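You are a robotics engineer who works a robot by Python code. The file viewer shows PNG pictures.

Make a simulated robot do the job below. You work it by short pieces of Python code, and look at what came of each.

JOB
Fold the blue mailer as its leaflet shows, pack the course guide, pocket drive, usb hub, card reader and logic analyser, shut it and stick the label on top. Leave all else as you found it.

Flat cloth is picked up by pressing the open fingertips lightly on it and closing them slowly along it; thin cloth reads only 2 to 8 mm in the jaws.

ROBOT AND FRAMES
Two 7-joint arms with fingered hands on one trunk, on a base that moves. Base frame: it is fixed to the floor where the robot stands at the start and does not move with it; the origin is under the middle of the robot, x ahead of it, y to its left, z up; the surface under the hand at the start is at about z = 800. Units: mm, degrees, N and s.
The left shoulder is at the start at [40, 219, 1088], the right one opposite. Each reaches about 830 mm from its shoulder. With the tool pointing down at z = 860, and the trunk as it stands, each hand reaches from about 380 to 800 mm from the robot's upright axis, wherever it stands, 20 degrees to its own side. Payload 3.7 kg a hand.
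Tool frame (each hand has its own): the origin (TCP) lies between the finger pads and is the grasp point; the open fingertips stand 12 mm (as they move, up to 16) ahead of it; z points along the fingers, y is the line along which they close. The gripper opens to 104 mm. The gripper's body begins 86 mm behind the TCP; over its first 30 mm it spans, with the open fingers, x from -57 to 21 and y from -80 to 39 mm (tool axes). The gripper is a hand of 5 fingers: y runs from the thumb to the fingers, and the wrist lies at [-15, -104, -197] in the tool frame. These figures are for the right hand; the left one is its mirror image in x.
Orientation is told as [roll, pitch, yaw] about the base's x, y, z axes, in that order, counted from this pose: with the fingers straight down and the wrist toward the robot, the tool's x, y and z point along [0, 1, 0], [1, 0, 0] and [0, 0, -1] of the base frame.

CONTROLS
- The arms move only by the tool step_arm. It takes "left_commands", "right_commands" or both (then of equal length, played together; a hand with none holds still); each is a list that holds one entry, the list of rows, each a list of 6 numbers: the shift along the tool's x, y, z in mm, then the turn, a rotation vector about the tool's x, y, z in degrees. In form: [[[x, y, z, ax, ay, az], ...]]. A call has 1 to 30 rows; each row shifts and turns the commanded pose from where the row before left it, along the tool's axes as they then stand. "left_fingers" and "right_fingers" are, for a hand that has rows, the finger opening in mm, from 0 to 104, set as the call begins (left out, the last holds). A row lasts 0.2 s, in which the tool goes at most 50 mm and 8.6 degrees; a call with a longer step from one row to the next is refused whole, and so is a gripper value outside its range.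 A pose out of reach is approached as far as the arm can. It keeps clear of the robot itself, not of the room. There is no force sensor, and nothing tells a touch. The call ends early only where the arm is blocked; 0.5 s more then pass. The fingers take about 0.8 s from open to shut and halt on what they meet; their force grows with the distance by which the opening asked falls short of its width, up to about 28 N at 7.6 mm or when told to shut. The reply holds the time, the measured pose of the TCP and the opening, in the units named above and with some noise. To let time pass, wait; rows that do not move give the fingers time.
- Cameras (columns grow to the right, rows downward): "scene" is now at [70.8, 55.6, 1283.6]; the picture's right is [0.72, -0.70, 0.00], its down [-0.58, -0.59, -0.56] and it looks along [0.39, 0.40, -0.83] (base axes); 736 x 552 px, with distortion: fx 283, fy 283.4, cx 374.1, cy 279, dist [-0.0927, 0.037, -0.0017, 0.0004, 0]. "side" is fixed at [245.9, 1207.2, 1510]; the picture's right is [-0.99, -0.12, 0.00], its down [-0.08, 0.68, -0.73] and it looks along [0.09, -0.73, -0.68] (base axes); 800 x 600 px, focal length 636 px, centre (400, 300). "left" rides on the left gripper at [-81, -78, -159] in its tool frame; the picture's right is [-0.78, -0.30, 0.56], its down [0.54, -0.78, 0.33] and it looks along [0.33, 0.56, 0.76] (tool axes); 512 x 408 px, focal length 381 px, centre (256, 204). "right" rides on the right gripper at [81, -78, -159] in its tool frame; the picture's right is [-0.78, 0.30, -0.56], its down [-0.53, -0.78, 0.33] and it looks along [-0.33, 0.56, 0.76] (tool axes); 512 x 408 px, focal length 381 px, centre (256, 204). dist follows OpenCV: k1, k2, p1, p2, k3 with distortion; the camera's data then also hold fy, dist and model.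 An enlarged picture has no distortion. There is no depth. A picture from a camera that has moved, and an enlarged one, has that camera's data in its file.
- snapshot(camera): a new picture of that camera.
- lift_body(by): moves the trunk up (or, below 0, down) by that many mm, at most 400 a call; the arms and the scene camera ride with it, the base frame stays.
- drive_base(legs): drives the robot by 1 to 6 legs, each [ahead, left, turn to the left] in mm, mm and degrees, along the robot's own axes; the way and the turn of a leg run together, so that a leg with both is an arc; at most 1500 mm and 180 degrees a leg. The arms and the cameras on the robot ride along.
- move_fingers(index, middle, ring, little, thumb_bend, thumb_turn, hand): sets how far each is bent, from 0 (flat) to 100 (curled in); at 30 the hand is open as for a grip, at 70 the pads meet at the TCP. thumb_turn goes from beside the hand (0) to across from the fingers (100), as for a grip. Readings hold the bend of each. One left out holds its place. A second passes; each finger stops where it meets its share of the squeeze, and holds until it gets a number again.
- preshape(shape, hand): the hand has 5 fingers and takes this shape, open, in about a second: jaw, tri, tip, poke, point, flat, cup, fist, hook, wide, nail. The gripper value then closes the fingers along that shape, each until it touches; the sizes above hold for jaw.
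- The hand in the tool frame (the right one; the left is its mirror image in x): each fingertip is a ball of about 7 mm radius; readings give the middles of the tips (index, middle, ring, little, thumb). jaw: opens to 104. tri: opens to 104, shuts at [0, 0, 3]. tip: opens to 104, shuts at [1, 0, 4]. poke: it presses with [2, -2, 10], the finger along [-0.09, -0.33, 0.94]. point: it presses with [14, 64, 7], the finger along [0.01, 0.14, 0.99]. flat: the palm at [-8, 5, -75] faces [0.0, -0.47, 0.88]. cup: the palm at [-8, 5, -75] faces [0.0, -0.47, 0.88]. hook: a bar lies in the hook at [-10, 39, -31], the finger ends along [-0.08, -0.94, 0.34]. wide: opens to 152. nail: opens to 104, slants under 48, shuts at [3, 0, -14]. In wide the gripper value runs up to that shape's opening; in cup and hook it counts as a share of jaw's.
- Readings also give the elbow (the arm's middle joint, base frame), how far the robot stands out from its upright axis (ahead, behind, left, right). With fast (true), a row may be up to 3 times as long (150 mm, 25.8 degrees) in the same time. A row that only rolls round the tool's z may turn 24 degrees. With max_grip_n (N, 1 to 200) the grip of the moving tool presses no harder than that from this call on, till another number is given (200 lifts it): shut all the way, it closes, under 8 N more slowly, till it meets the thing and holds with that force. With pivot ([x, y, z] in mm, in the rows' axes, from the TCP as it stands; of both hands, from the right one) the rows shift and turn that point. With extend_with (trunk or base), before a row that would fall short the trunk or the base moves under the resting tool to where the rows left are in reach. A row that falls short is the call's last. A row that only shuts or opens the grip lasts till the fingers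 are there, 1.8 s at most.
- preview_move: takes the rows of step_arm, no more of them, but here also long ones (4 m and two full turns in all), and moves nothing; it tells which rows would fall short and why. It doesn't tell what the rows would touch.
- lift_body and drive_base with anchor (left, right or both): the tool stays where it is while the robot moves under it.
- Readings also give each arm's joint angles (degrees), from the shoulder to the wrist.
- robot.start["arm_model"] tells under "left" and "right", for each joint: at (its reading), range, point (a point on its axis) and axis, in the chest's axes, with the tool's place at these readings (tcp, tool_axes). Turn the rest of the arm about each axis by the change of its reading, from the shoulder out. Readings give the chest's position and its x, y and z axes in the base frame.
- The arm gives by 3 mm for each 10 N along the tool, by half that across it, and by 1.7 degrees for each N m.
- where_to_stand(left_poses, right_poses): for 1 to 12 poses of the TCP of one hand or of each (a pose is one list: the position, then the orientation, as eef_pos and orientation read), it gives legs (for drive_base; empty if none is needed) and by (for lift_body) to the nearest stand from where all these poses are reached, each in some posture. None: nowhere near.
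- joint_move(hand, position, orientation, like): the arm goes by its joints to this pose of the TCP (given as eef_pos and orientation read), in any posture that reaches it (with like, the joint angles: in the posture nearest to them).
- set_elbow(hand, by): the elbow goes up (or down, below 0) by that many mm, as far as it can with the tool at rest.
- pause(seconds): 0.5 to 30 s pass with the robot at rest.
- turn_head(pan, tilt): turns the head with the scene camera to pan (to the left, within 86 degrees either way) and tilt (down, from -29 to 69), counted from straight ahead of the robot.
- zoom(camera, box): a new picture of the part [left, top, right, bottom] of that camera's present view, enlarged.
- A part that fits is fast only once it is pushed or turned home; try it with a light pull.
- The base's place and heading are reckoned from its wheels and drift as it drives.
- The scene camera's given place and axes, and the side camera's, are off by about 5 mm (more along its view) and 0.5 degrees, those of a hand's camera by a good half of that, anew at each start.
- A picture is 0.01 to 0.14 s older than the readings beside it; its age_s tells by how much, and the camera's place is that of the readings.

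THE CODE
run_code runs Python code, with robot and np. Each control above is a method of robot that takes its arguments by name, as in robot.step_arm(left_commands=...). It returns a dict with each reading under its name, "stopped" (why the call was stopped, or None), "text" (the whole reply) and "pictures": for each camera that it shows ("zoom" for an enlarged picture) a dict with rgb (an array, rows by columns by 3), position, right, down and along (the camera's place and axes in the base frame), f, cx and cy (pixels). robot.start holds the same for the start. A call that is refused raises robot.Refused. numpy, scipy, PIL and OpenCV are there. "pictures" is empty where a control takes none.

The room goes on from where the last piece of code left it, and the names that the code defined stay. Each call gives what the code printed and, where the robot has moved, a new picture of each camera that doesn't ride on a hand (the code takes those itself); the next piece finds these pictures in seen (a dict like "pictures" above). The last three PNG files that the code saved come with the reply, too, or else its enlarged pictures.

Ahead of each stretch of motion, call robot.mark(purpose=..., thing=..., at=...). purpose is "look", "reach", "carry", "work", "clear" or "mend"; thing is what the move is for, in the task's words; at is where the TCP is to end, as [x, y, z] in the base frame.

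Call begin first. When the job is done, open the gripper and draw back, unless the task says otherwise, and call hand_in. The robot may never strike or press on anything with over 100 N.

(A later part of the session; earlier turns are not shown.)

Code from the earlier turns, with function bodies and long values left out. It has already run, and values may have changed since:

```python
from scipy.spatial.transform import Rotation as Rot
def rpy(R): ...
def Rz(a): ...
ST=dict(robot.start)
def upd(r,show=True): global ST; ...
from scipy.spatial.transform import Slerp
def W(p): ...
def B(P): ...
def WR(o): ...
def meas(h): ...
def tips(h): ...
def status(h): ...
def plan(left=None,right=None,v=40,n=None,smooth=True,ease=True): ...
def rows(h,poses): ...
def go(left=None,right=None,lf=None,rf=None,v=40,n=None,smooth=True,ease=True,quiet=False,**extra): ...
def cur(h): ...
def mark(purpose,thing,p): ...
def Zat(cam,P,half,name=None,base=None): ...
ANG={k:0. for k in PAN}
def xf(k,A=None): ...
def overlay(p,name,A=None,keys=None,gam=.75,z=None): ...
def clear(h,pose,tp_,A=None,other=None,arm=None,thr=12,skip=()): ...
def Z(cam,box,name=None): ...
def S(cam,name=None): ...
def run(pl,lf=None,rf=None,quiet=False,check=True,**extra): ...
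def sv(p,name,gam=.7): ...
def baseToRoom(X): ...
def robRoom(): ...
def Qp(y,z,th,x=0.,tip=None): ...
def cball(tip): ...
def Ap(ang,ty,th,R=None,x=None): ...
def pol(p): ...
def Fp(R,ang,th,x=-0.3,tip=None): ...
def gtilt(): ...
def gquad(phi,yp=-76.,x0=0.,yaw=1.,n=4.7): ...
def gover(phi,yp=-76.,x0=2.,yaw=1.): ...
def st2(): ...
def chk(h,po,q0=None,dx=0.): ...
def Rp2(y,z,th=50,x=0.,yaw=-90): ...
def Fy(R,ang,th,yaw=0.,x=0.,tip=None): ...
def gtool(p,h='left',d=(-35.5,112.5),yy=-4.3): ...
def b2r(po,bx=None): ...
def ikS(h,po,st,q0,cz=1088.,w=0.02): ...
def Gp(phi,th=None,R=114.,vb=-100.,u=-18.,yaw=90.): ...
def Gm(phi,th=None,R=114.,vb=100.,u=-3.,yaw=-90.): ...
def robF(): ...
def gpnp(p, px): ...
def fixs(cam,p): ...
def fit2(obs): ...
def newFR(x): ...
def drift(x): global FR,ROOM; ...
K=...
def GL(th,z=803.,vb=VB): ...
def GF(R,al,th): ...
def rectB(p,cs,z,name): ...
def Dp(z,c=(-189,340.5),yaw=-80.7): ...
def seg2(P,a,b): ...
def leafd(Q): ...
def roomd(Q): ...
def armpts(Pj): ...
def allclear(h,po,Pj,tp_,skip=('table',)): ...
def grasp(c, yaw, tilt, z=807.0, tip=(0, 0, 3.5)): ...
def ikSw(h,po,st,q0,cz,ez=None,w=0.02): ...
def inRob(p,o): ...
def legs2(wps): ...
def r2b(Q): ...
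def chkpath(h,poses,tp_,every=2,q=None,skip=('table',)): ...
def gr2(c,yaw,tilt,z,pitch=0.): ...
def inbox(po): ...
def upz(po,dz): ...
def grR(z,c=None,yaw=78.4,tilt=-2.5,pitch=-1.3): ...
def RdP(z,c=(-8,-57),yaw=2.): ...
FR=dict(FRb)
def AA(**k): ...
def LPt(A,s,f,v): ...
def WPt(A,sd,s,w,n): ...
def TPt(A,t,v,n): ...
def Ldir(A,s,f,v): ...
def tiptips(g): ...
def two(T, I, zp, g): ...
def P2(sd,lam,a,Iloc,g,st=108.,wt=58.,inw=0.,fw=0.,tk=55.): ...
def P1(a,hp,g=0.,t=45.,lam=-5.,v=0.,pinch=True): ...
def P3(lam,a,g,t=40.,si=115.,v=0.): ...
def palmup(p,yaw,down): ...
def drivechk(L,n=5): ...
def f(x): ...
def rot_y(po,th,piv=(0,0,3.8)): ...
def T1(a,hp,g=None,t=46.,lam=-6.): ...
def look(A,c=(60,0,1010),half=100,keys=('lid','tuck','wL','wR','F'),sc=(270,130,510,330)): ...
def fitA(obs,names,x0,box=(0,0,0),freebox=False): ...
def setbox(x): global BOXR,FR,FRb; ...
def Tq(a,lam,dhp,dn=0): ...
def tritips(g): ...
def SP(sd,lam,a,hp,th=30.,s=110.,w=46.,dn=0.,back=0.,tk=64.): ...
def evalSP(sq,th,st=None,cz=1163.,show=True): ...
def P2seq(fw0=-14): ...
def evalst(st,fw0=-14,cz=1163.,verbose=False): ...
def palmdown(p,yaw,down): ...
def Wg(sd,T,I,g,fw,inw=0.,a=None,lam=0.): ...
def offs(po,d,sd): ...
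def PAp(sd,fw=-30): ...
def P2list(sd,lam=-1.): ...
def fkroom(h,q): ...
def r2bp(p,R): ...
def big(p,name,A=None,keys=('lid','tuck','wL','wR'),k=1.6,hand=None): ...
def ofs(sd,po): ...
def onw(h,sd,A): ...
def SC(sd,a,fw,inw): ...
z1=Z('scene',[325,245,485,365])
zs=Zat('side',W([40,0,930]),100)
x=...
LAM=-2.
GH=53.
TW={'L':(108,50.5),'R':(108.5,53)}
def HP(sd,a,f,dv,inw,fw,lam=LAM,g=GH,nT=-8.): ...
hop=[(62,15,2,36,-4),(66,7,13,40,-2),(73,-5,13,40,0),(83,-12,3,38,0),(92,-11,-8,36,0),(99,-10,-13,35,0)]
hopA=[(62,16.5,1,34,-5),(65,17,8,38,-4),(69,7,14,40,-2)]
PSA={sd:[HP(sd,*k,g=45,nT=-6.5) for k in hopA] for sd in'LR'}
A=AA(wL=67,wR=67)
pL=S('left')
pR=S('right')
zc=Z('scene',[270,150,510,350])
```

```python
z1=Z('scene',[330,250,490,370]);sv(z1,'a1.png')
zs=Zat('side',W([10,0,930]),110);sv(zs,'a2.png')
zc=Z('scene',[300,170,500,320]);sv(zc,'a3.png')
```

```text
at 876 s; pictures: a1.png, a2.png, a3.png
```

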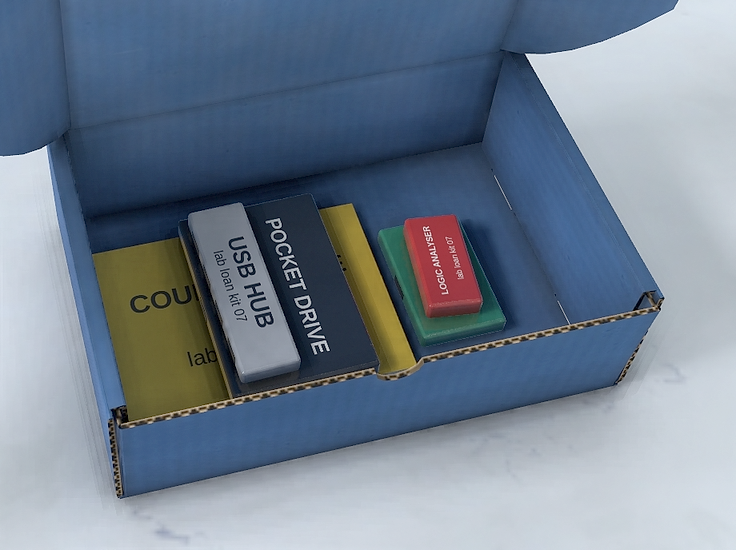

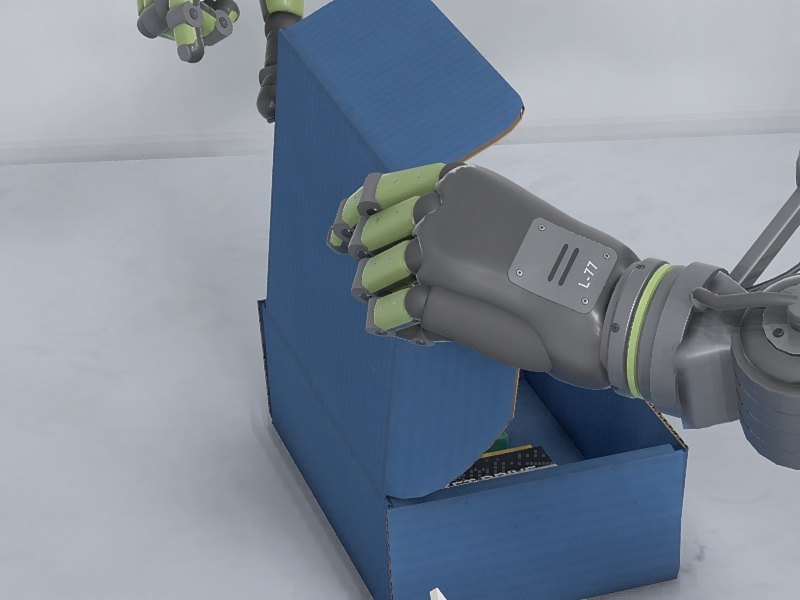

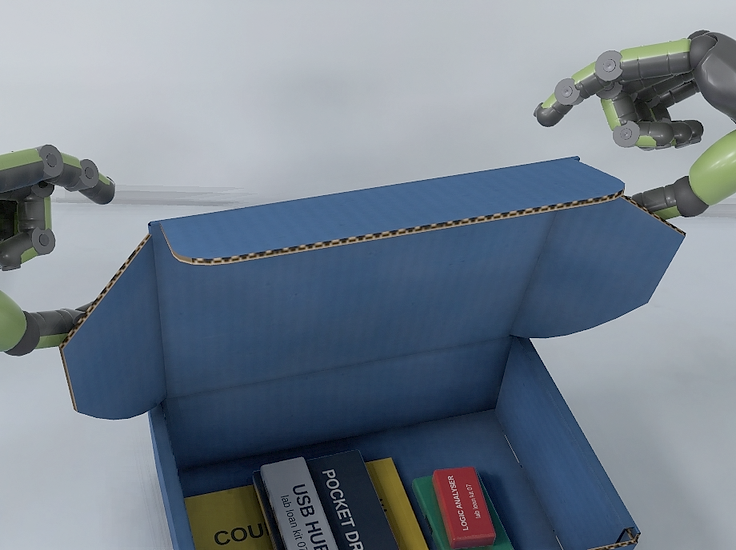

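```python
x=fitA([(z1,(120,497),K['bFL']),(z1,(616,384),K['bFR']),(z1,(484,142),K['iBR']),(z1,(526,55),K['tBR']),
(zc,(61,346),('wL',287,184)),(zc,(76,410),('wL',227,184)),(zc,(684,233),('wR',287,-184)),(zc,(647,302),('wR',227,-184)),(zc,(149,223),('lid',320,114.5,800)),(zc,(579,157),('lid',320,-114.5,800)),(zs,(513,419),('wL',227,184)),(zs,(280,30),('lid',319,-114.5,800)),(zs,(522,110),('tuck',381,103)),(zs,(388,500),K['tBL']),(zs,(259,301),K['tBR'])],['lid','tuck','wL','wR'],[10,57,30,30],freebox=True)
setbox(x[4:]);ANG.update(lid=float(x[0]),wL=float(x[2]),wR=float(x[3]));onw('left','L',AA());onw('right','R',AA());status('left');status('right')
print('robot',B([*ST['robot x, y, heading'][:2],0]),ST['robot x, y, heading'][2]-FR['Y'])
def TOP(sd,lam,a,ya,el,dn,s=116.,w=54.,n=0.,back=0.):
    # ya: the wing angle that the pinch axis is square to; el: rise of that axis; dn: how far the fingers point down
    A=AA(lid=lam,wL=a,wR=a);Ah=AA(lid=0,wL=ya,wR=ya);o=WPt(Ah,sd,0,0,0);ew=WPt(Ah,sd,0,1,0)-o;en=WPt(Ah,sd,0,0,1)-o;up=np.array([0,0,1.])
    e,d=np.radians([el,dn]);y=np.cos(e)*en+np.sin(e)*up;dwn=np.sin(e)*en-np.cos(e)*up;z=-np.cos(d)*ew+np.sin(d)*dwn;R=np.c_[np.cross(y,z),y,z]
    return (WPt(A,sd,s,w,n)-R@[0,0,3.3+back],R),A
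def evalT(sq,g=3):
    (c,hd)=robRoom();st=(c[0],c[1],hd)
    for h,sd in(('left','L'),('right','R')):
        q=np.array([81,59,-86,113,-24,18,61.]) if h=='left' else np.array([64,60,-50,70,140,-78,-120.])
        for k in sq:
            po,A=TOP(sd,*k);q,e,m,Pj=ikSw(h,b2r(po),st,q,1163.,w=.2)
            nn=WPt(A,sd,0,0,1)-WPt(A,sd,0,0,0)
            print(h,k,'mis%.0f e%.0f m%.0f'%(np.degrees(np.arccos(nn@po[1][:,1])),e,m),np.round(q).astype(int).tolist(),np.round(Pj[3]),rpy(po[1]).round(),clear(h,po,tiptips(g),A,thr=7,skip=('table','floor')) if h=='left' else '')
evalT([(4,24,48,15,40),(3,60,62,20,42),(2,96,72,22,42),(22,95,75,22,36),(44,94,78,22,30)])
```

```text
['lid', 'tuck', 'wL', 'wR'] [  8.9  54.1  37.6  31.8 -23.5  -3.1  -2.1] res [-1.6  3.1  3.6  2.3 -0.3  1.1 -1.9 -6.3 -0.7  2.3 -0.4  2.   2.6  0.9  1.7 -0.2  0.8 -0.4 -0.  -0.4 -1.2  3.  -0.4 -0.2 -3.7  2.   0.3  6.  -0.4 -1. ]
box in room [ 31.3 -85.5  15.3]
left index(s,w,n) [147.8  -7.5 -46.5] thumb [109.2  30.4 -12.4]
right index(s,w,n) [147.9 -20.  -45.4] thumb [112.7  17.3 -12. ]
left: tcp[  78.8  144.1 1012. ] rpy[-44.1 -46.8 -12. ] d(meas-cmd)[0.9 2.  0.3] dang[0.1 0.  0.4] gap 46.7 q[ 41.  41. -58. 115. -11. -19.  94.] elbow[-198.  580.  984.]
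   index [ 100.   136.9 1031.2] mid [  65.2  186.9 1028.1] thumb [ 56.3 146.2 985.5] | tool [0.3, 29.3, 4.0] [-0.6, -34.6, 3.1]
right: tcp[  86.1 -131.  1013.3] rpy[ 43.3 -43.8  16.6] d(meas-cmd)[-0.8 -0.8  2.1] dang[ 0.3 -0.1 -0.2] gap 45.8 q[ 27.  56. -19.  84. 142. -48. -50.] elbow[-327. -313. 1011.]
   index [ 107.6 -121.5 1032.6] mid [  75.8 -174.8 1030.8] thumb [  65.4 -135.5  990.5] | tool [0.6, 30.2, 3.7] [-0.2, -31.0, 2.4]
robot [-438.5  174.5    0. ] -3.44683600131647
left (4, 24, 48, 15, 40) mis30 e0 m45 [63, 44, -64, 99, -55, 48, 71] [-271.  435. 1063.] [  50.  -15. -132.] {'wL:indextip': -1, 'wL:thumbtip': -1, 'wL:thumb': 2, 'wL:index': 4}
left (3, 60, 62, 20, 42) mis22 e0 m31 [67, 48, -75, 113, -73, 25, 99] [-281.  448. 1080.] [  48.  -20. -118.] {'wL:thumbtip': -1, 'wL:indextip': 0, 'wL:index': 3, 'wL:thumb': 5}
left (2, 96, 72, 22, 42) mis32 e0 m25 [36, 27, -39, 119, -118, 49, 125] [-291.  357.  941.] [  48.  -22. -108.] {'wL:thumbtip': -1, 'wL:index': 0, 'wL:indextip': 0, 'wL:thumb': 5, 'tuck:little': 6}
left (22, 95, 75, 22, 36) mis28 e0 m16 [14, 14, -28, 128, -134, 56, 114] [-366.  273.  868.] [  54.  -22. -105.] {'wL:thumbtip': -1, 'wL:indextip': 0, 'wL:index': 1, 'tuck:little': 2, 'tuck:ring': 4, 'wL:thumb': 5}
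left (44, 94, 78, 22, 30) mis24 e0 m14 [-4, 7, -26, 130, -140, 48, 98] [-452.  218.  848.] [  60.  -22. -102.] {'tuck:ring': -6, 'tuck:middle': -3, 'wL:thumbtip': -1, 'wL:indextip': 0, 'tuck:little': 2, 'wL:index': 2, 'wL:thumb': 5}
right (4, 24, 48, 15, 40) mis30 e0 m12 [55, 51, -34, 59, 129, -103, -135] [-128. -439. 1058.] [-50. -15. 132.] 
right (3, 60, 62, 20, 42) mis22 e0 m25 [33, 52, -10, 82, 124, -90, -116] [-181. -458. 1006.] [-48. -20. 118.] 
right (2, 96, 72, 22, 42) mis32 e0 m37 [21, 48, 1, 97, 116, -78, -104] [-211. -451.  971.] [-48. -22. 108.] 
right (22, 95, 75, 22, 36) mis28 e0 m37 [4, 42, 15, 107, 112, -75, -108] [-275. -444.  931.] [-54. -22. 105.] 
right (44, 94, 78, 22, 30) mis24 e0 m32 [-8, 31, 23, 112, 108, -74, -118] [-337. -413.  896.] [-60. -22. 102.]
at 876 s; pictures: none, as the robot has not moved
```

```python
ANG['tuck']=56.
for lam,a in[(2,96),(42,94)]:
    out=[]
    for ya in(62,70,78):
        for el in(10,20,30):
            for dn in(15,25,35,45):
                for s_ in(104,114):
                    po,A=TOP('L',lam,a,ya,el,dn,s=s_,w=55);nn=WPt(A,'L',0,0,1)-WPt(A,'L',0,0,0);mis=np.degrees(np.arccos(nn@po[1][:,1]))
                    cl=clear('left',po,tiptips(3),A,thr=30,skip=('table','floor'));o=min([v for k,v in cl.items() if not k.startswith('wL')]+[30]);ow=min([v for k,v in cl.items() if k.startswith('wL') and 'tip' not in k]+[30])
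                    if mis<37 and o>=9: out.append((ya,el,dn,s_,round(mis),o,ow))
    print(lam,a,out)
```

```text
2 96 [(62, 10, 15, 104, 35, 30, -1), (62, 10, 15, 114, 35, 30, -1), (62, 10, 25, 104, 35, 30, -1), (62, 10, 25, 114, 35, 23, -1), (62, 10, 35, 104, 35, 20, -1), (62, 10, 35, 114, 35, 13, -1), (62, 10, 45, 104, 35, 9, -1), (70, 10, 15, 104, 28, 30, 1), (70, 10, 15, 114, 28, 30, 1), (70, 10, 25, 104, 28, 29, 1), (70, 10, 25, 114, 28, 22, 1), (70, 10, 35, 104, 28, 20, 1), (70, 10, 35, 114, 28, 13, 1), (70, 20, 15, 104, 32, 30, 0), (70, 20, 15, 114, 32, 30, 0), (70, 20, 25, 104, 32, 30, 0), (70, 20, 25, 114, 32, 24, 0), (70, 20, 35, 104, 32, 20, 0), (70, 20, 35, 114, 32, 14, 0), (70, 20, 45, 104, 32, 11, 0), (78, 10, 15, 104, 20, 30, 2), (78, 10, 15, 114, 20, 30, 2), (78, 10, 25, 104, 20, 29, 2), (78, 10, 25, 114, 20, 22, 2), (78, 10, 35, 104, 20, 19, 2), (78, 10, 35, 114, 20, 12, 2), (78, 20, 15, 104, 27, 30, 2), (78, 20, 15, 114, 27, 30, 2), (78, 20, 25, 104, 27, 29, 1), (78, 20, 25, 114, 27, 23, 1), (78, 20, 35, 104, 27, 20, 1), (78, 20, 35, 114, 27, 14, 1), (78, 20, 45, 104, 27, 11, 1), (78, 30, 15, 104, 34, 30, 1), (78, 30, 15, 114, 34, 30, 1), (78, 30, 25, 104, 34, 30, 0), (78, 30, 25, 114, 34, 28, 0), (78, 30, 35, 104, 34, 24, 0), (78, 30, 35, 114, 34, 19, 0), (78, 30, 45, 104, 34, 17, 0), (78, 30, 45, 114, 34, 12, 0)]
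42 94 [(62, 20, 15, 104, 35, 15, -2), (62, 20, 15, 114, 35, 10, 0), (62, 20, 25, 104, 35, 10, -2), (70, 20, 15, 104, 28, 11, 1), (70, 30, 15, 104, 35, 16, 0), (70, 30, 15, 114, 35, 11, 0), (70, 30, 25, 104, 35, 13, -1), (70, 30, 35, 104, 35, 9, -2), (78, 30, 15, 104, 31, 12, 2)]
at 876 s; pictures: none, as the robot has not moved
```

```python
ANG.update(lid=4.,wL=25.,wR=24.)
def sl(Ra,Rb,t): return Slerp([0,1],Rot.from_matrix([Ra,Rb]))([t]).as_matrix()[0]
HV={sd:TOP(sd,4,24,46,15,32,s=108,w=55,back=50)[0] for sd in'LR'};wp={}
for sd,h in(('L','left'),('R','right')):
    pc,Rc_=cur(h);sg=1 if sd=='L' else -1
    print(h,pc.round(),HV[sd][0].round(),np.degrees(Rot.from_matrix(Rc_.T@HV[sd][1]).magnitude()))
    wp[h]=[(np.array([pc[0]+8,sg*178,1017.]),sl(Rc_,HV[sd][1],.12)),(np.array([66,sg*218,1020.]),sl(Rc_,HV[sd][1],.5)),HV[sd]]
pl=plan(left=wp['left'],right=wp['right'],v=42);n=len(pl['left']);print(n)
for i in range(n):
    o={h:(B(pl[h][i][0]),Rz(-FR['Y'])@pl[h][i][1]) for h in pl};A=AA() if i>1 else AA(lid=8,wL=35,wR=30)
    print(i,o['left'][0].round(),clear('left',o['left'],tiptips(42),A,thr=12,skip=('floor',)),clear('right',o['right'],tiptips(42),A,thr=12,skip=('floor',)))
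TS=[(4,24,46,15,32),(3,60,58,20,32),(2,96,70,22,32),(22,95,72,25,27),(43,94,73,29,22)]
for h,sd in(('left','L'),('right','R')):
    ps=pl[h]+[(W(p),WR(R)) for p,R in[TOP(sd,*k,s=108,w=55)[0] for k in TS]]
    print(h,robot.preview_move(**{h+'_commands':[rows(h,ps)]})['text'][:300]);chkpath(h,ps,tiptips(40),every=3)
for k in TS:
    po,A=TOP('L',*k,s=108,w=55);print(k,clear('left',po,tiptips(3),A,thr=40,skip=('floor','wL','lid')))
```

```text
left [  78.  142. 1012.] [  25.  201. 1013.] 99.82126431532262
right [  87. -130. 1011.] [  25. -201. 1013.] 99.73046432794249
15
0 [  81.  153. 1013.] {'wL:thumb': 8} {'wR:thumb': 8}
1 [  85.  172. 1016.] {} {}
2 [  85.  185. 1018.] {} {}
3 [  82.  195. 1019.] {} {}
4 [  78.  204. 1019.] {} {}
5 [  73.  212. 1020.] {} {}
6 [  68.  217. 1020.] {} {}
7 [  63.  219. 1020.] {} {}
8 [  58.  220. 1020.] {} {}
9 [  52.  220. 1019.] {} {}
10 [  46.  218. 1018.] {} {}
11 [  39.  214. 1016.] {} {}
12 [  32.  209. 1015.] {} {}
13 [  27.  204. 1013.] {} {}
14 [  25.  201. 1013.] {} {}
left every row is in reach
left fingertips at the last pose, as now bent (base frame): [[395.0, 70.0, 934.0], [344.0, 103.0, 943.0], [340.0, 114.0, 957.0], [337.0, 121.0, 967.0], [384.0, 122.0, 903.0]]
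0 [  69.   83. 1013.] e0 [41, 43, -56, 114, -8, -15, 90] elb [-317.  423.  988.] {'hand-lid': -8, 'hand-boxwalls': 105, 'arm-table': 120}
3 [  59.  124. 1019.] e0 [45, 52, -58, 109, -7, 6, 78] elb [-334.  454. 1025.] {'hand-lid': -7, 'hand-leaflet': 125, 'hand-boxwalls': 128}
6 [  40.  141. 1020.] e0 [50, 56, -61, 106, -14, 22, 70] elb [-341.  468. 1051.] {'hand-lid': 8, 'hand-leaflet': 101, 'arm-leaflet': 106}
9 [  23.  140. 1019.] e0 [55, 57, -63, 105, -25, 33, 63] elb [-336.  472. 1066.] {'hand-lid': 29, 'hand-leaflet': 99, 'arm-leaflet': 104}
12 [   7.  124. 1015.] e0 [60, 56, -65, 107, -38, 40, 58] elb [-324.  471. 1076.] {'hand-lid': 42, 'hand-leaflet': 117, 'arm-leaflet': 122}
15 [ 36.  89. 987.] e0 [60, 47, -67, 101, -47, 41, 57] elb [-283.  445. 1058.] {'hand-lid': 0, 'hand-boxwalls': 104, 'hand-leaflet': 119}
18 [-10.  19. 960.] e0 [72, 44, -104, 127, -42, -30, 54] elb [-256.  436. 1084.] {'hand-boxwalls': 58, 'hand-lid': 73, 'arm-table': 162}
19 [-32.  14. 922.] e0 [49, 43, -93, 124, -60, -31, 54] elb [-301.  425. 1002.] {'hand-boxwalls': 19, 'hand-lid': 96, 'arm-table': 100}
right every row is in reach
right fingertips at the last pose, as now bent (base frame): [[474.0, -82.0, 937.0], [473.0, -143.0, 945.0], [480.0, -152.0, 959.0], [484.0, -159.0, 970.0], [510.0, -119.0, 906.0]]
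0 [ 157. -201. 1013.] e0 [26, 44, -2, 80, 123, -62, -44] elb [-189. -433.  967.] {'hand-lid': -8, 'arm-table': 99, 'hand-boxwalls': 105}
3 [ 164. -254. 1019.] e0 [37, 37, 10, 61, 115, -89, -65] elb [-145. -397.  975.] {'hand-lid': -7, 'arm-table': 107, 'hand-boxwalls': 131}
6 [ 153. -278. 1020.] e0 [44, 42, 3, 51, 120, -102, -89] elb [-129. -411. 1008.] {'hand-lid': 8, 'arm-table': 140, 'hand-boxwalls': 148}
9 [ 141. -279. 1019.] e0 [49, 45, -8, 49, 125, -109, -111] elb [-124. -422. 1029.] {'hand-lid': 25, 'hand-boxwalls': 150, 'arm-table': 161}
12 [ 117. -275. 1015.] e0 [47, 50, -15, 57, 128, -110, -131] elb [-138. -442. 1035.] {'hand-lid': 39, 'hand-boxwalls': 144, 'arm-table': 167}
15 [ 124. -233.  987.] e0 [46, 47, -18, 60, 124, -106, -138] elb [-134. -428. 1022.] {'hand-lid': 0, 'hand-boxwalls': 104, 'arm-lid': 148}
18 [  49. -196.  960.] e0 [1, 33, 20, 106, 113, -77, -117] elb [-289. -411.  902.] {'arm-table': 34, 'hand-boxwalls': 58, 'hand-lid': 73}
19 [  27. -203.  922.] e0 [-6, 23, 26, 105, 113, -81, -126] elb [-332. -371.  874.] {'arm-table': 9, 'hand-boxwalls': 19, 'hand-lid': 96}
(4, 24, 46, 15, 32) {}
(3, 60, 58, 20, 32) {}
(2, 96, 70, 22, 32) {'tuck:little': 21, 'tuck:ring': 31, 'tuck:palm': 39}
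(22, 95, 72, 25, 27) {'tuck:little': 14, 'tuck:ring': 18, 'tuck:palm': 27, 'tuck:middle': 30}
(43, 94, 73, 29, 22) {'tuck:ring': 9, 'tuck:middle': 13, 'tuck:little': 14, 'tuck:palm': 22, 'sL:thumb': 24, 'oL:thumb': 25, 'eFL:thumb': 27, 'iL:thumb': 27, 'tuck:index': 28, 'sL:thumbtip': 28, 'iL:thumbtip': 29, 'oL:thumbtip': 30, 'eFL:thumbtip': 31, 'sL:indextip': 39}
at 876 s; pictures: scene, side
```

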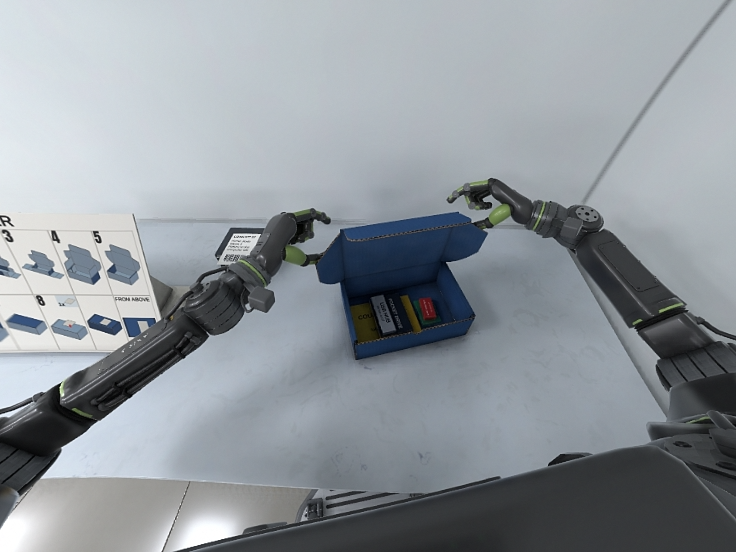

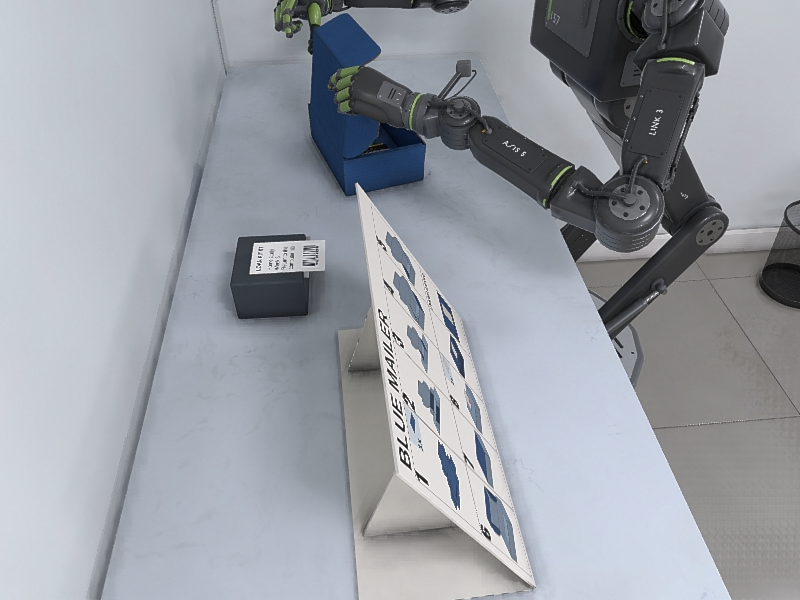

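```python
mark('mend','blue mailer wings',HV['L'][0])
run(pl,lf=40,rf=40)
pL=S('left');pR=S('right');big(pL,'l.png',hand='left');big(pR,'r.png',hand='right')
zc=Z('scene',[290,170,510,335]);overlay(zc,'b.png',AA(),keys=['lid','tuck','wL','wR','F'])
```

```text
left: tcp[  22.2  201.5 1012.1] rpy[  57.9  -15.  -133.7] d(meas-cmd)[-2.4  0.1 -0.4] dang[ 0.1 -0.   0.2] gap 39.1 q[ 58.  54. -61. 109. -48.  43.  62.] elbow[-198.  628. 1065.]
   index [   6.   179.6 1017.2] mid [   5.2  234.  1042.6] thumb [  43.2  219.2 1003. ] | tool [0.1, 27.4, 4.0] [0.1, -28.8, 3.4]
right: tcp[  23.4 -201.8 1014. ] rpy[-58.1 -15.4 133.9] d(meas-cmd)[-1.2 -0.4  1.5] dang[ 0.3  0.1 -0.2] gap 38.4 q[  45.   52.  -14.   61.  128. -111. -136.] elbow[-269. -302. 1034.]
   index [   7.4 -179.8 1019. ] mid [   6.6 -235.3 1044.6] thumb [  43.4 -218.7 1004.9] | tool [0.0, 27.3, 4.4] [0.1, -27.5, 3.3]
at 880 s; pictures: scene, side, l.png, r.png, b.png
```

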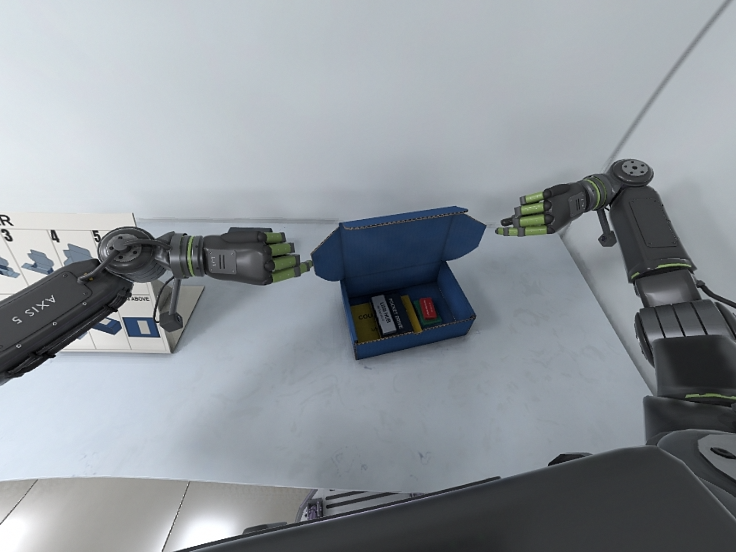

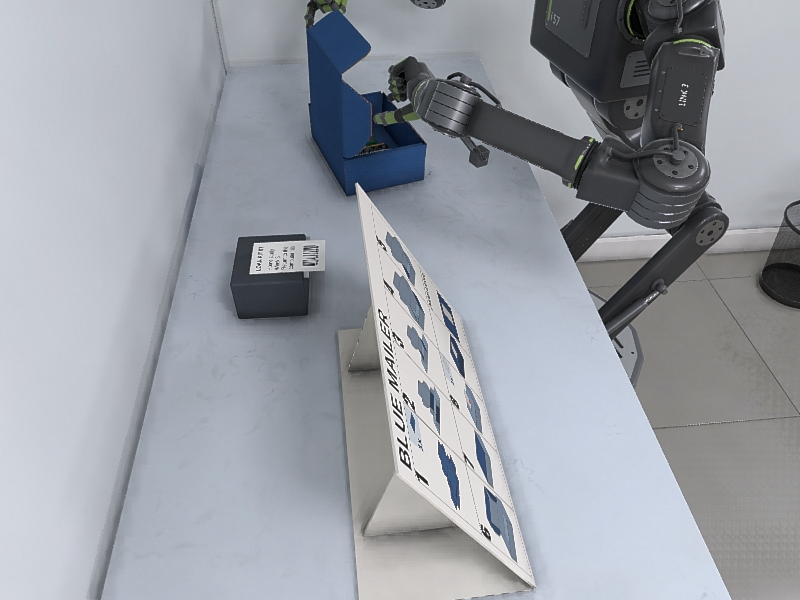

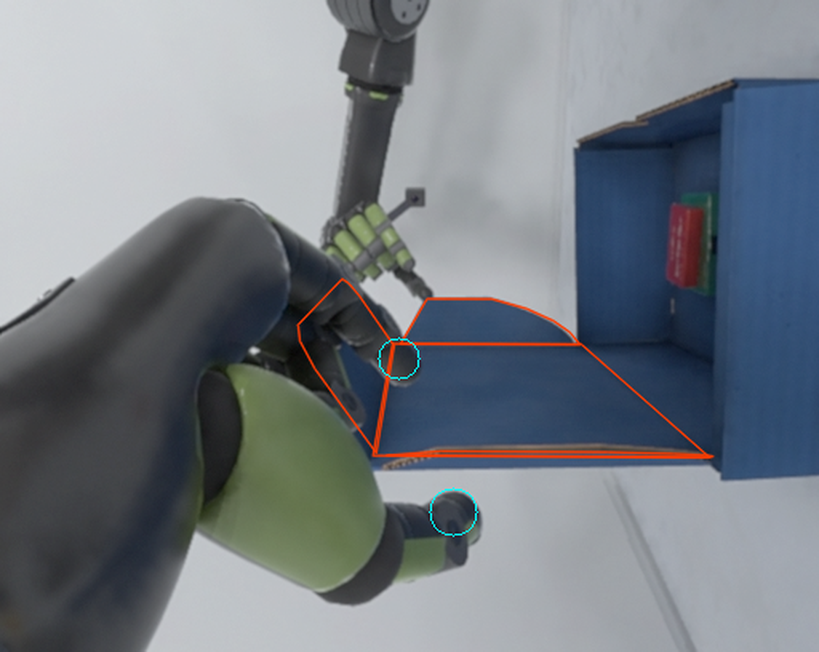

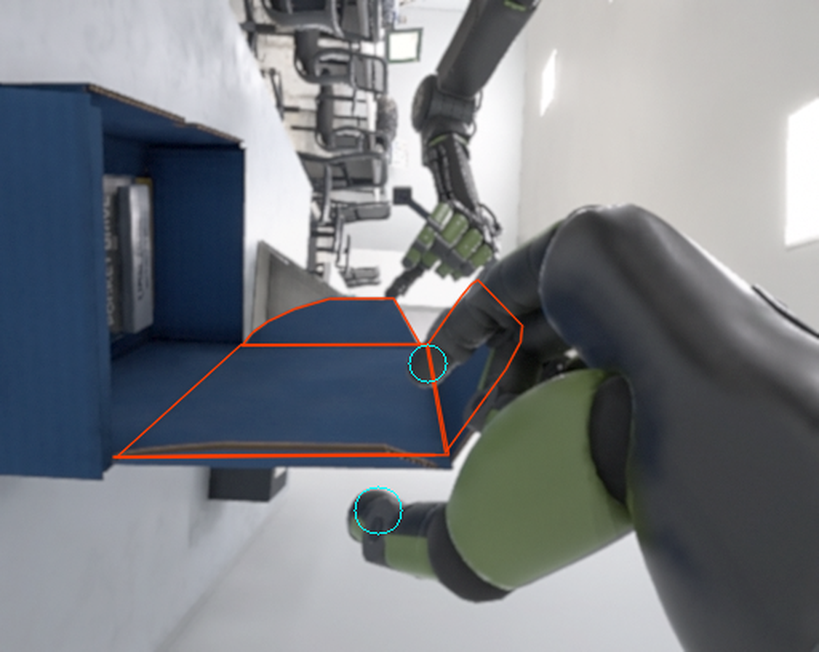

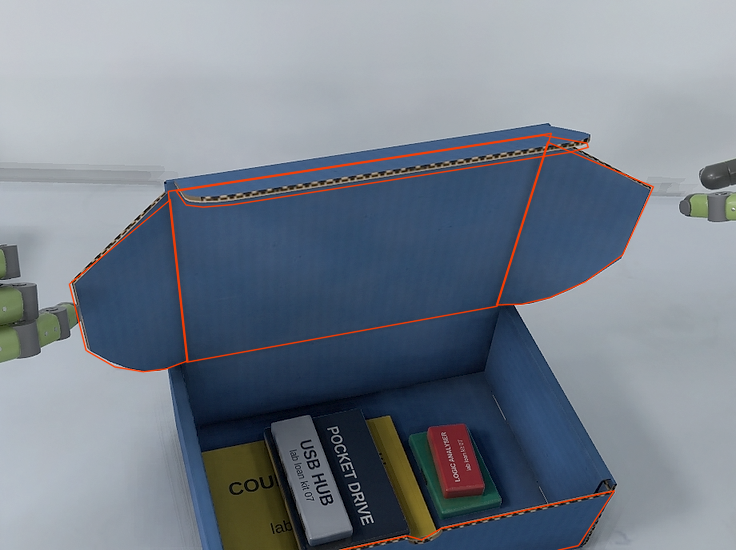

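```python
ANG.update(lid=3.5,wL=27.,wR=26.)
GP={sd:TOP(sd,3.5,26.5,46,15,32,s=108,w=53)[0] for sd in'LR'}
mark('reach','blue mailer wings',GP['L'][0])
go(left=[GP['L']],right=[GP['R']],v=22)
r=upd(robot.step_arm(left_commands=[[[0.]*6]],right_commands=[[[0.]*6]],left_fingers=0.,right_fingers=0.,max_grip_n=12))
status('left');status('right');onw('left','L',AA());onw('right','R',AA())
pL=S('left');pR=S('right');big(pL,'l.png',hand='left');big(pR,'r.png',hand='right')
zc=Z('scene',[290,170,510,335]);overlay(zc,'b.png',AA(),keys=['lid','tuck','wL','wR','F'])
```

```text
left: tcp[ 51.3 163.2 985.2] rpy[  57.8  -15.1 -133.8] d(meas-cmd)[ 1.4 -1.  -1.8] dang[0.1 0.1 0.1] gap 39.1 q[ 58.  45. -63. 101. -52.  42.  60.] elbow[-164.  590. 1048.]
   index [ 35.1 141.4 990.4] mid [  34.5  195.7 1015.8] thumb [ 72.4 180.9 976. ] | tool [0.1, 27.4, 4.0] [0.1, -28.8, 3.4]
right: tcp[  49.4 -164.6  989.5] rpy[-58.  -15.6 133.9] d(meas-cmd)[-0.6 -0.4  2.5] dang[ 0.4  0.3 -0.1] gap 38.4 q[  45.   46.  -16.   61.  124. -107. -137.] elbow[-252. -280. 1018.]
   index [  33.4 -142.6  994.6] mid [  32.8 -198.1 1020.1] thumb [  69.4 -181.4  980.3] | tool [0.0, 27.3, 4.4] [0.1, -27.5, 3.3]
left: tcp[ 51.1 163.1 984.9] rpy[  57.8  -15.2 -133.8] d(meas-cmd)[ 1.1 -1.1 -2.1] dang[-0.   0.2  0.1] gap 0.0 q[ 58.  45. -63. 101. -52.  42.  60.] elbow[-166.  592. 1045.]
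   index [ 50.5 159.8 981.6] mid [  31.5  200.7 1019.2] thumb [ 59.8 167.8 981.3] | tool [-2.3, 1.8, 3.7] [0.8, -10.0, 3.1]
right: tcp[  49.8 -164.3  989. ] rpy[-58.  -15.6 133.9] d(meas-cmd)[-0.2 -0.1  2. ] dang[ 0.4  0.3 -0.1] gap 0.3 q[  45.   46.  -16.   61.  124. -107. -137.] elbow[-251. -284. 1025.]
   index [  48.7 -161.4  986.3] mid [  30.3 -201.7 1022.3] thumb [  59.1 -169.6  986.6] | tool [2.2, 2.0, 2.9] [-2.0, -10.6, 2.4]
left index(s,w,n) [104.3  51.7   1.7] thumb [103.5  54.7 -10.1]
right index(s,w,n) [109.1  53.7   3.3] thumb [108.8  56.6  -9.7]
at 883 s; pictures: scene, side, l.png, r.png, b.png
```

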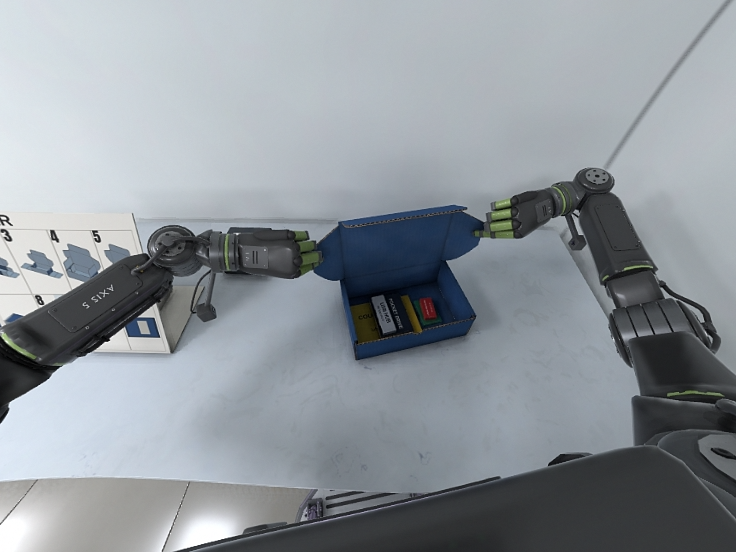

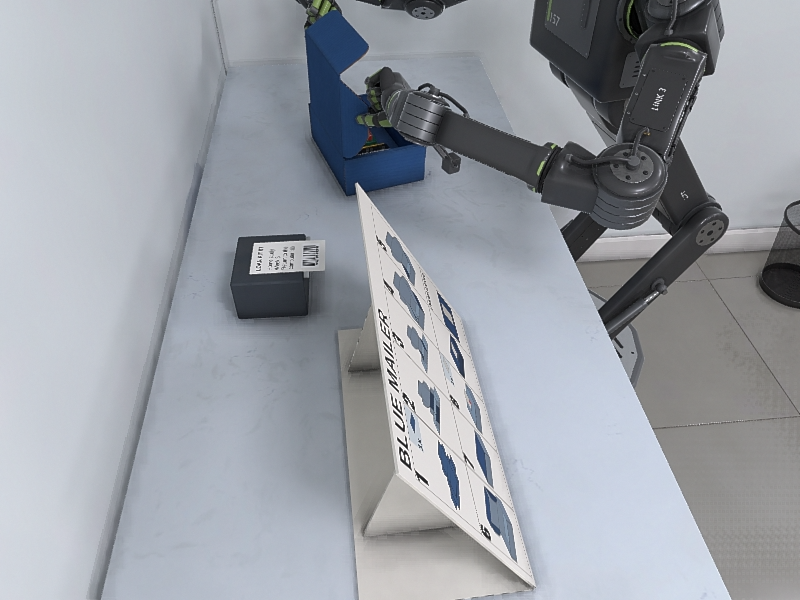

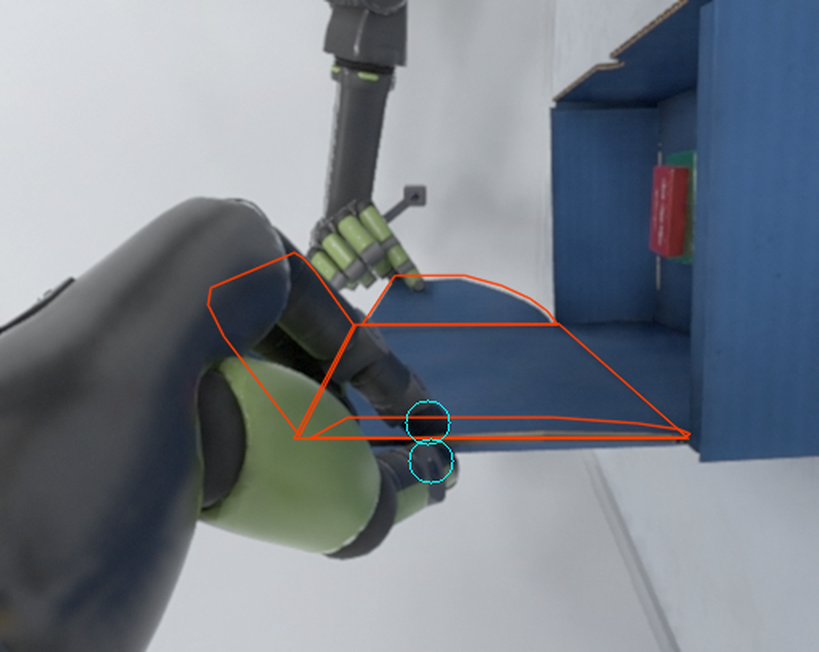

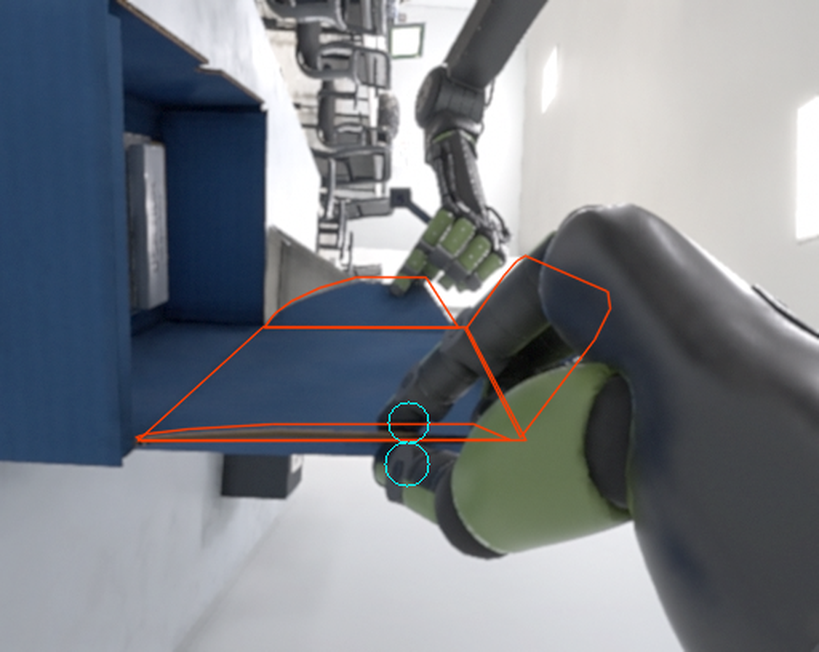

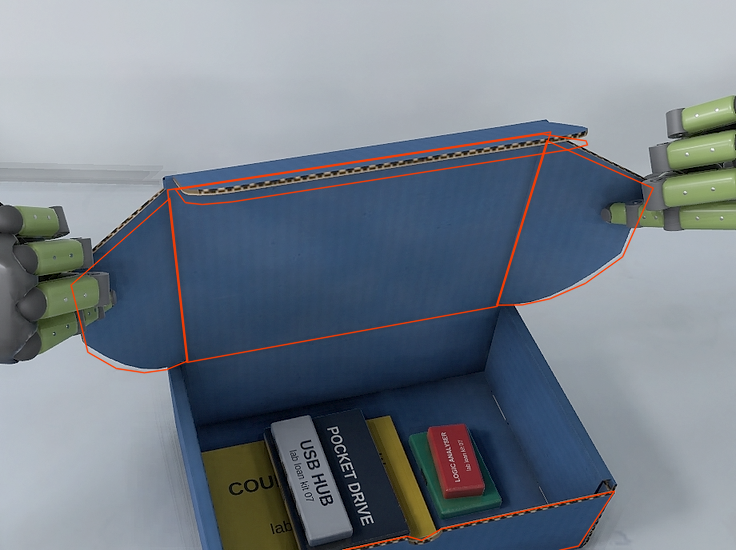

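```python
PIN={}
for sd,h in(('L','left'),('R','right')):
    c=tips(h)[[0,4]].mean(0);R_,tt=xf('lid',AA(lid=2.2));l=(c-tt)@R_-[158.7,0,801.5];s_,dv,f=l[0],abs(l[1])-114.5,l[2]
    PIN[sd]=(s_,np.hypot(dv,f));print(sd,round(s_,1),round(np.hypot(dv,f),1),round(np.degrees(np.arctan2(f,dv)),1))
def TQ(sd,lam,a,ya,el,dn):
    po,A=TOP(sd,lam,a,ya,el,dn,s=PIN[sd][0],w=PIN[sd][1]);return po[0]+po[1]@[0,4.,0],po[1]
f1=[(2,42,52,17,32),(1.5,60,60,20,32),(1,80,68,21,32),(1,98,74,22,32)]
for sd,h in(('L','left'),('R','right')): print(TQ(sd,2.2,24.4,46,15,32)[0]-cur(h)[0])
mark('work','blue mailer wings',TQ('L',*f1[-1])[0])
go(left=[TQ('L',*k) for k in f1],right=[TQ('R',*k) for k in f1],v=22)
A=AA(lid=1,wL=96,wR=96);onw('left','L',A);onw('right','R',A)
pL=S('left');pR=S('right');big(pL,'l.png',A,hand='left');big(pR,'r.png',A,hand='right')
zc=Z('scene',[300,180,520,345]);overlay(zc,'b.png',A,keys=['lid','tuck','wL','wR','F'])
```

```text
L 103.4 54.3 24.8
R 108.4 56.3 25.0
[ 1.1 -0.7 -2.8]
[ 0.1 -1.   2.1]
left: tcp[ 22.8 106.7 986.1] rpy[  57.7  -21.5 -105.2] d(meas-cmd)[0.1 1.9 1.4] dang[0.5 0.  0.7] gap 0.0 q[  83.   41. -104.  124.  -18.  -26.   45.] elbow[-123.  565. 1126.]
   index [ 22.6 102.  983.6] mid [ -16.5  134.2 1022.4] thumb [ 28.2 114.6 980.7] | tool [-2.9, 3.4, 3.0] [0.2, -10.4, 3.5]
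right: tcp[  18.2 -106.9  992.6] rpy[-57.8 -21.4 105.4] d(meas-cmd)[-2.6 -2.4  3. ] dang[-0.6 -0.1 -0.6] gap 1.8 q[   8.   55.    2.  105.  124.  -60. -116.] elbow[-377. -310.  985.]
   index [  18.6 -103.6  990.2] mid [ -21.6 -134.7 1028.7] thumb [  22.3 -116.4  986.6] | tool [2.2, 2.0, 2.9] [0.8, -11.8, 2.2]
left index(s,w,n) [105.5  58.4   6.5] thumb [102.6  51.6  -5.5]
right index(s,w,n) [112.2  62.2   4.5] thumb [108.5  57.2  -8. ]
at 886 s; pictures: scene, side, l.png, r.png, b.png
```

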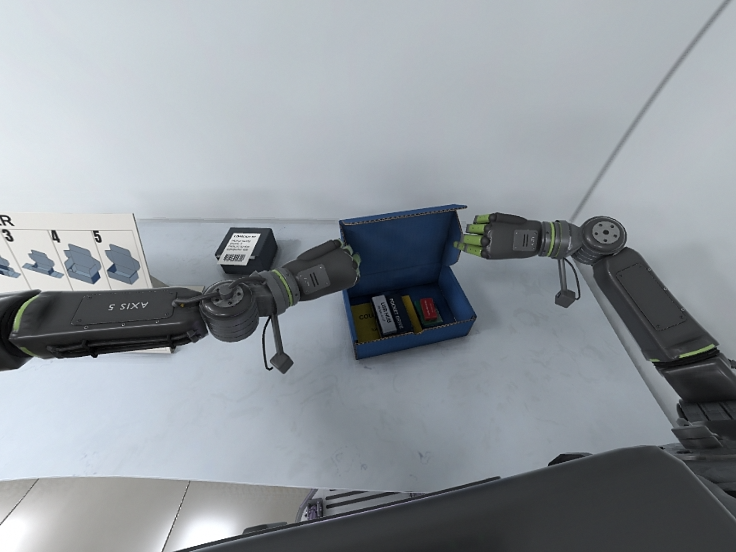

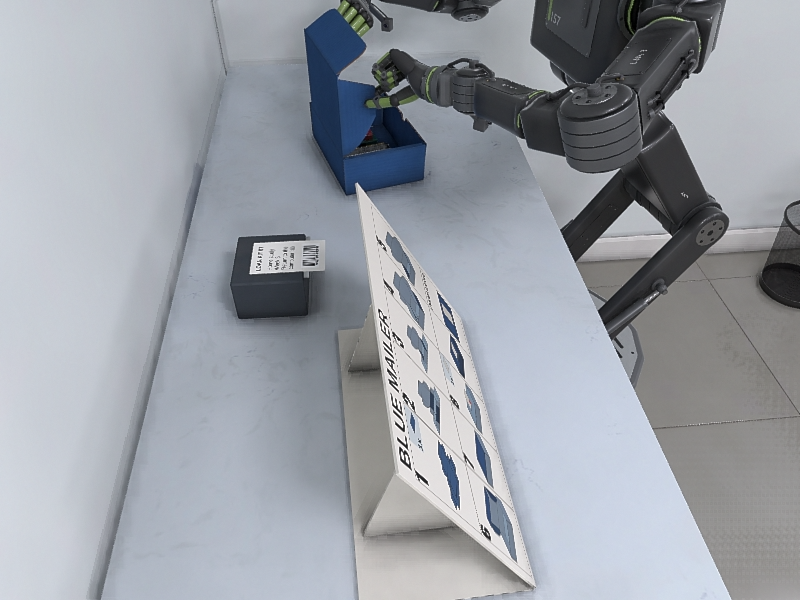

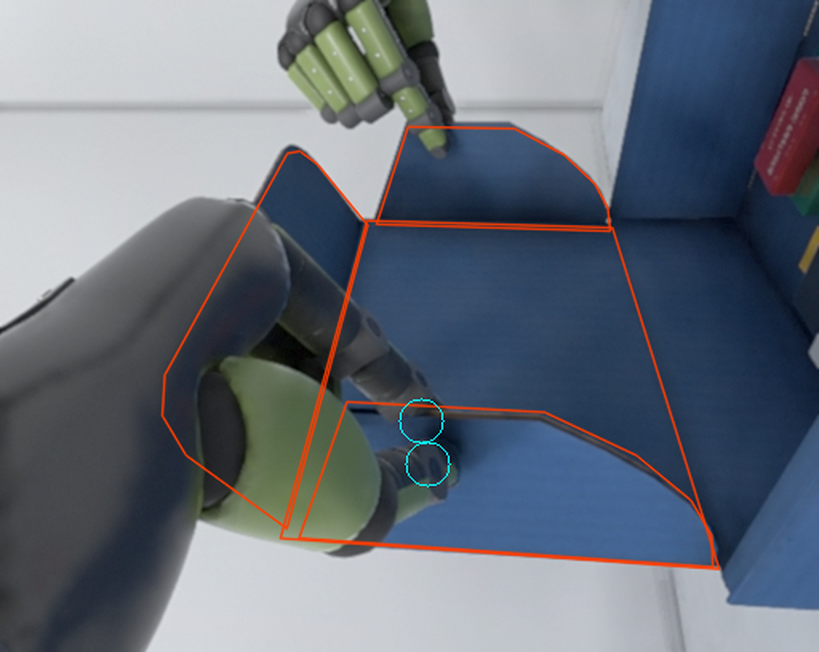

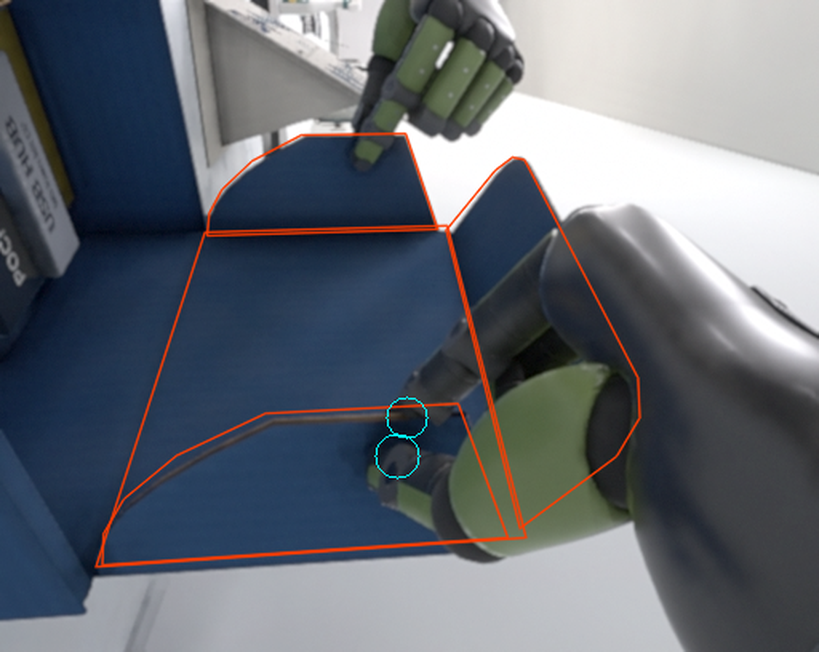

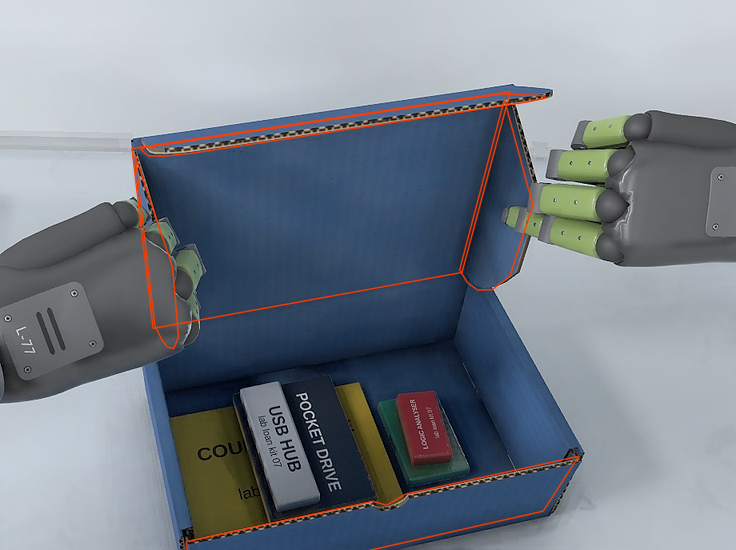

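```python
f2=[(13,98,76,24,30),(26,97.5,77,26,27)]
mark('work','blue mailer lid',TQ('L',43,96,76,29,22)[0])
go(left=[TQ('L',*k) for k in f2],right=[TQ('R',*k) for k in f2],v=16)
A=AA(lid=26,wL=95,wR=95);onw('left','L',A);onw('right','R',A)
pL=S('left');pR=S('right');big(pL,'l.png',A,hand='left');big(pR,'r.png',A,hand='right')
zc=Z('scene',[300,200,520,365]);overlay(zc,'b.png',A,keys=['lid','tuck','wL','wR','F'])
print(baseToRoom(np.array(ST['right_elbow'])),baseToRoom(np.array(ST['left_elbow'])))
```

```text
left: tcp[-16.7 107.5 955. ] rpy[  63.3  -25.7 -102.5] d(meas-cmd)[-1.2  2.3  3.3] dang[ 0.2 -0.4  0.6] gap 0.0 q[  66.   41. -101.  128.  -37.  -38.   46.] elbow[-143.  568. 1054.]
   index [-15.6 103.8 952.8] mid [-60.8 134.6 985.8] thumb [-11.  116.4 953.2] | tool [-2.2, 2.1, 3.3] [4.0, -9.7, 2.1]
right: tcp[ -20.1 -105.1  959.4] rpy[-62.8 -25.9 102.3] d(meas-cmd)[-0.7 -0.1  4.1] dang[-0.1  0.  -0.7] gap 2.8 q[ -11.   48.   13.  112.  126.  -55. -124.] elbow[-445. -284.  953.]
   index [ -18.  -102.6  957. ] mid [ -64.3 -132.4  990.4] thumb [ -15.3 -115.3  956.2] | tool [1.5, 0.7, 3.7] [-2.9, -11.3, 1.3]
left index(s,w,n) [108.8  55.9   5.9] thumb [107.2  50.6  -6.3]
right index(s,w,n) [113.6  56.4   7. ] thumb [111.8  53.2  -5.5]
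[[-322.9 -476.3  952.8]] [[-256.1  425.2 1053.6]]
at 888 s; pictures: scene, side, l.png, r.png, b.png
```

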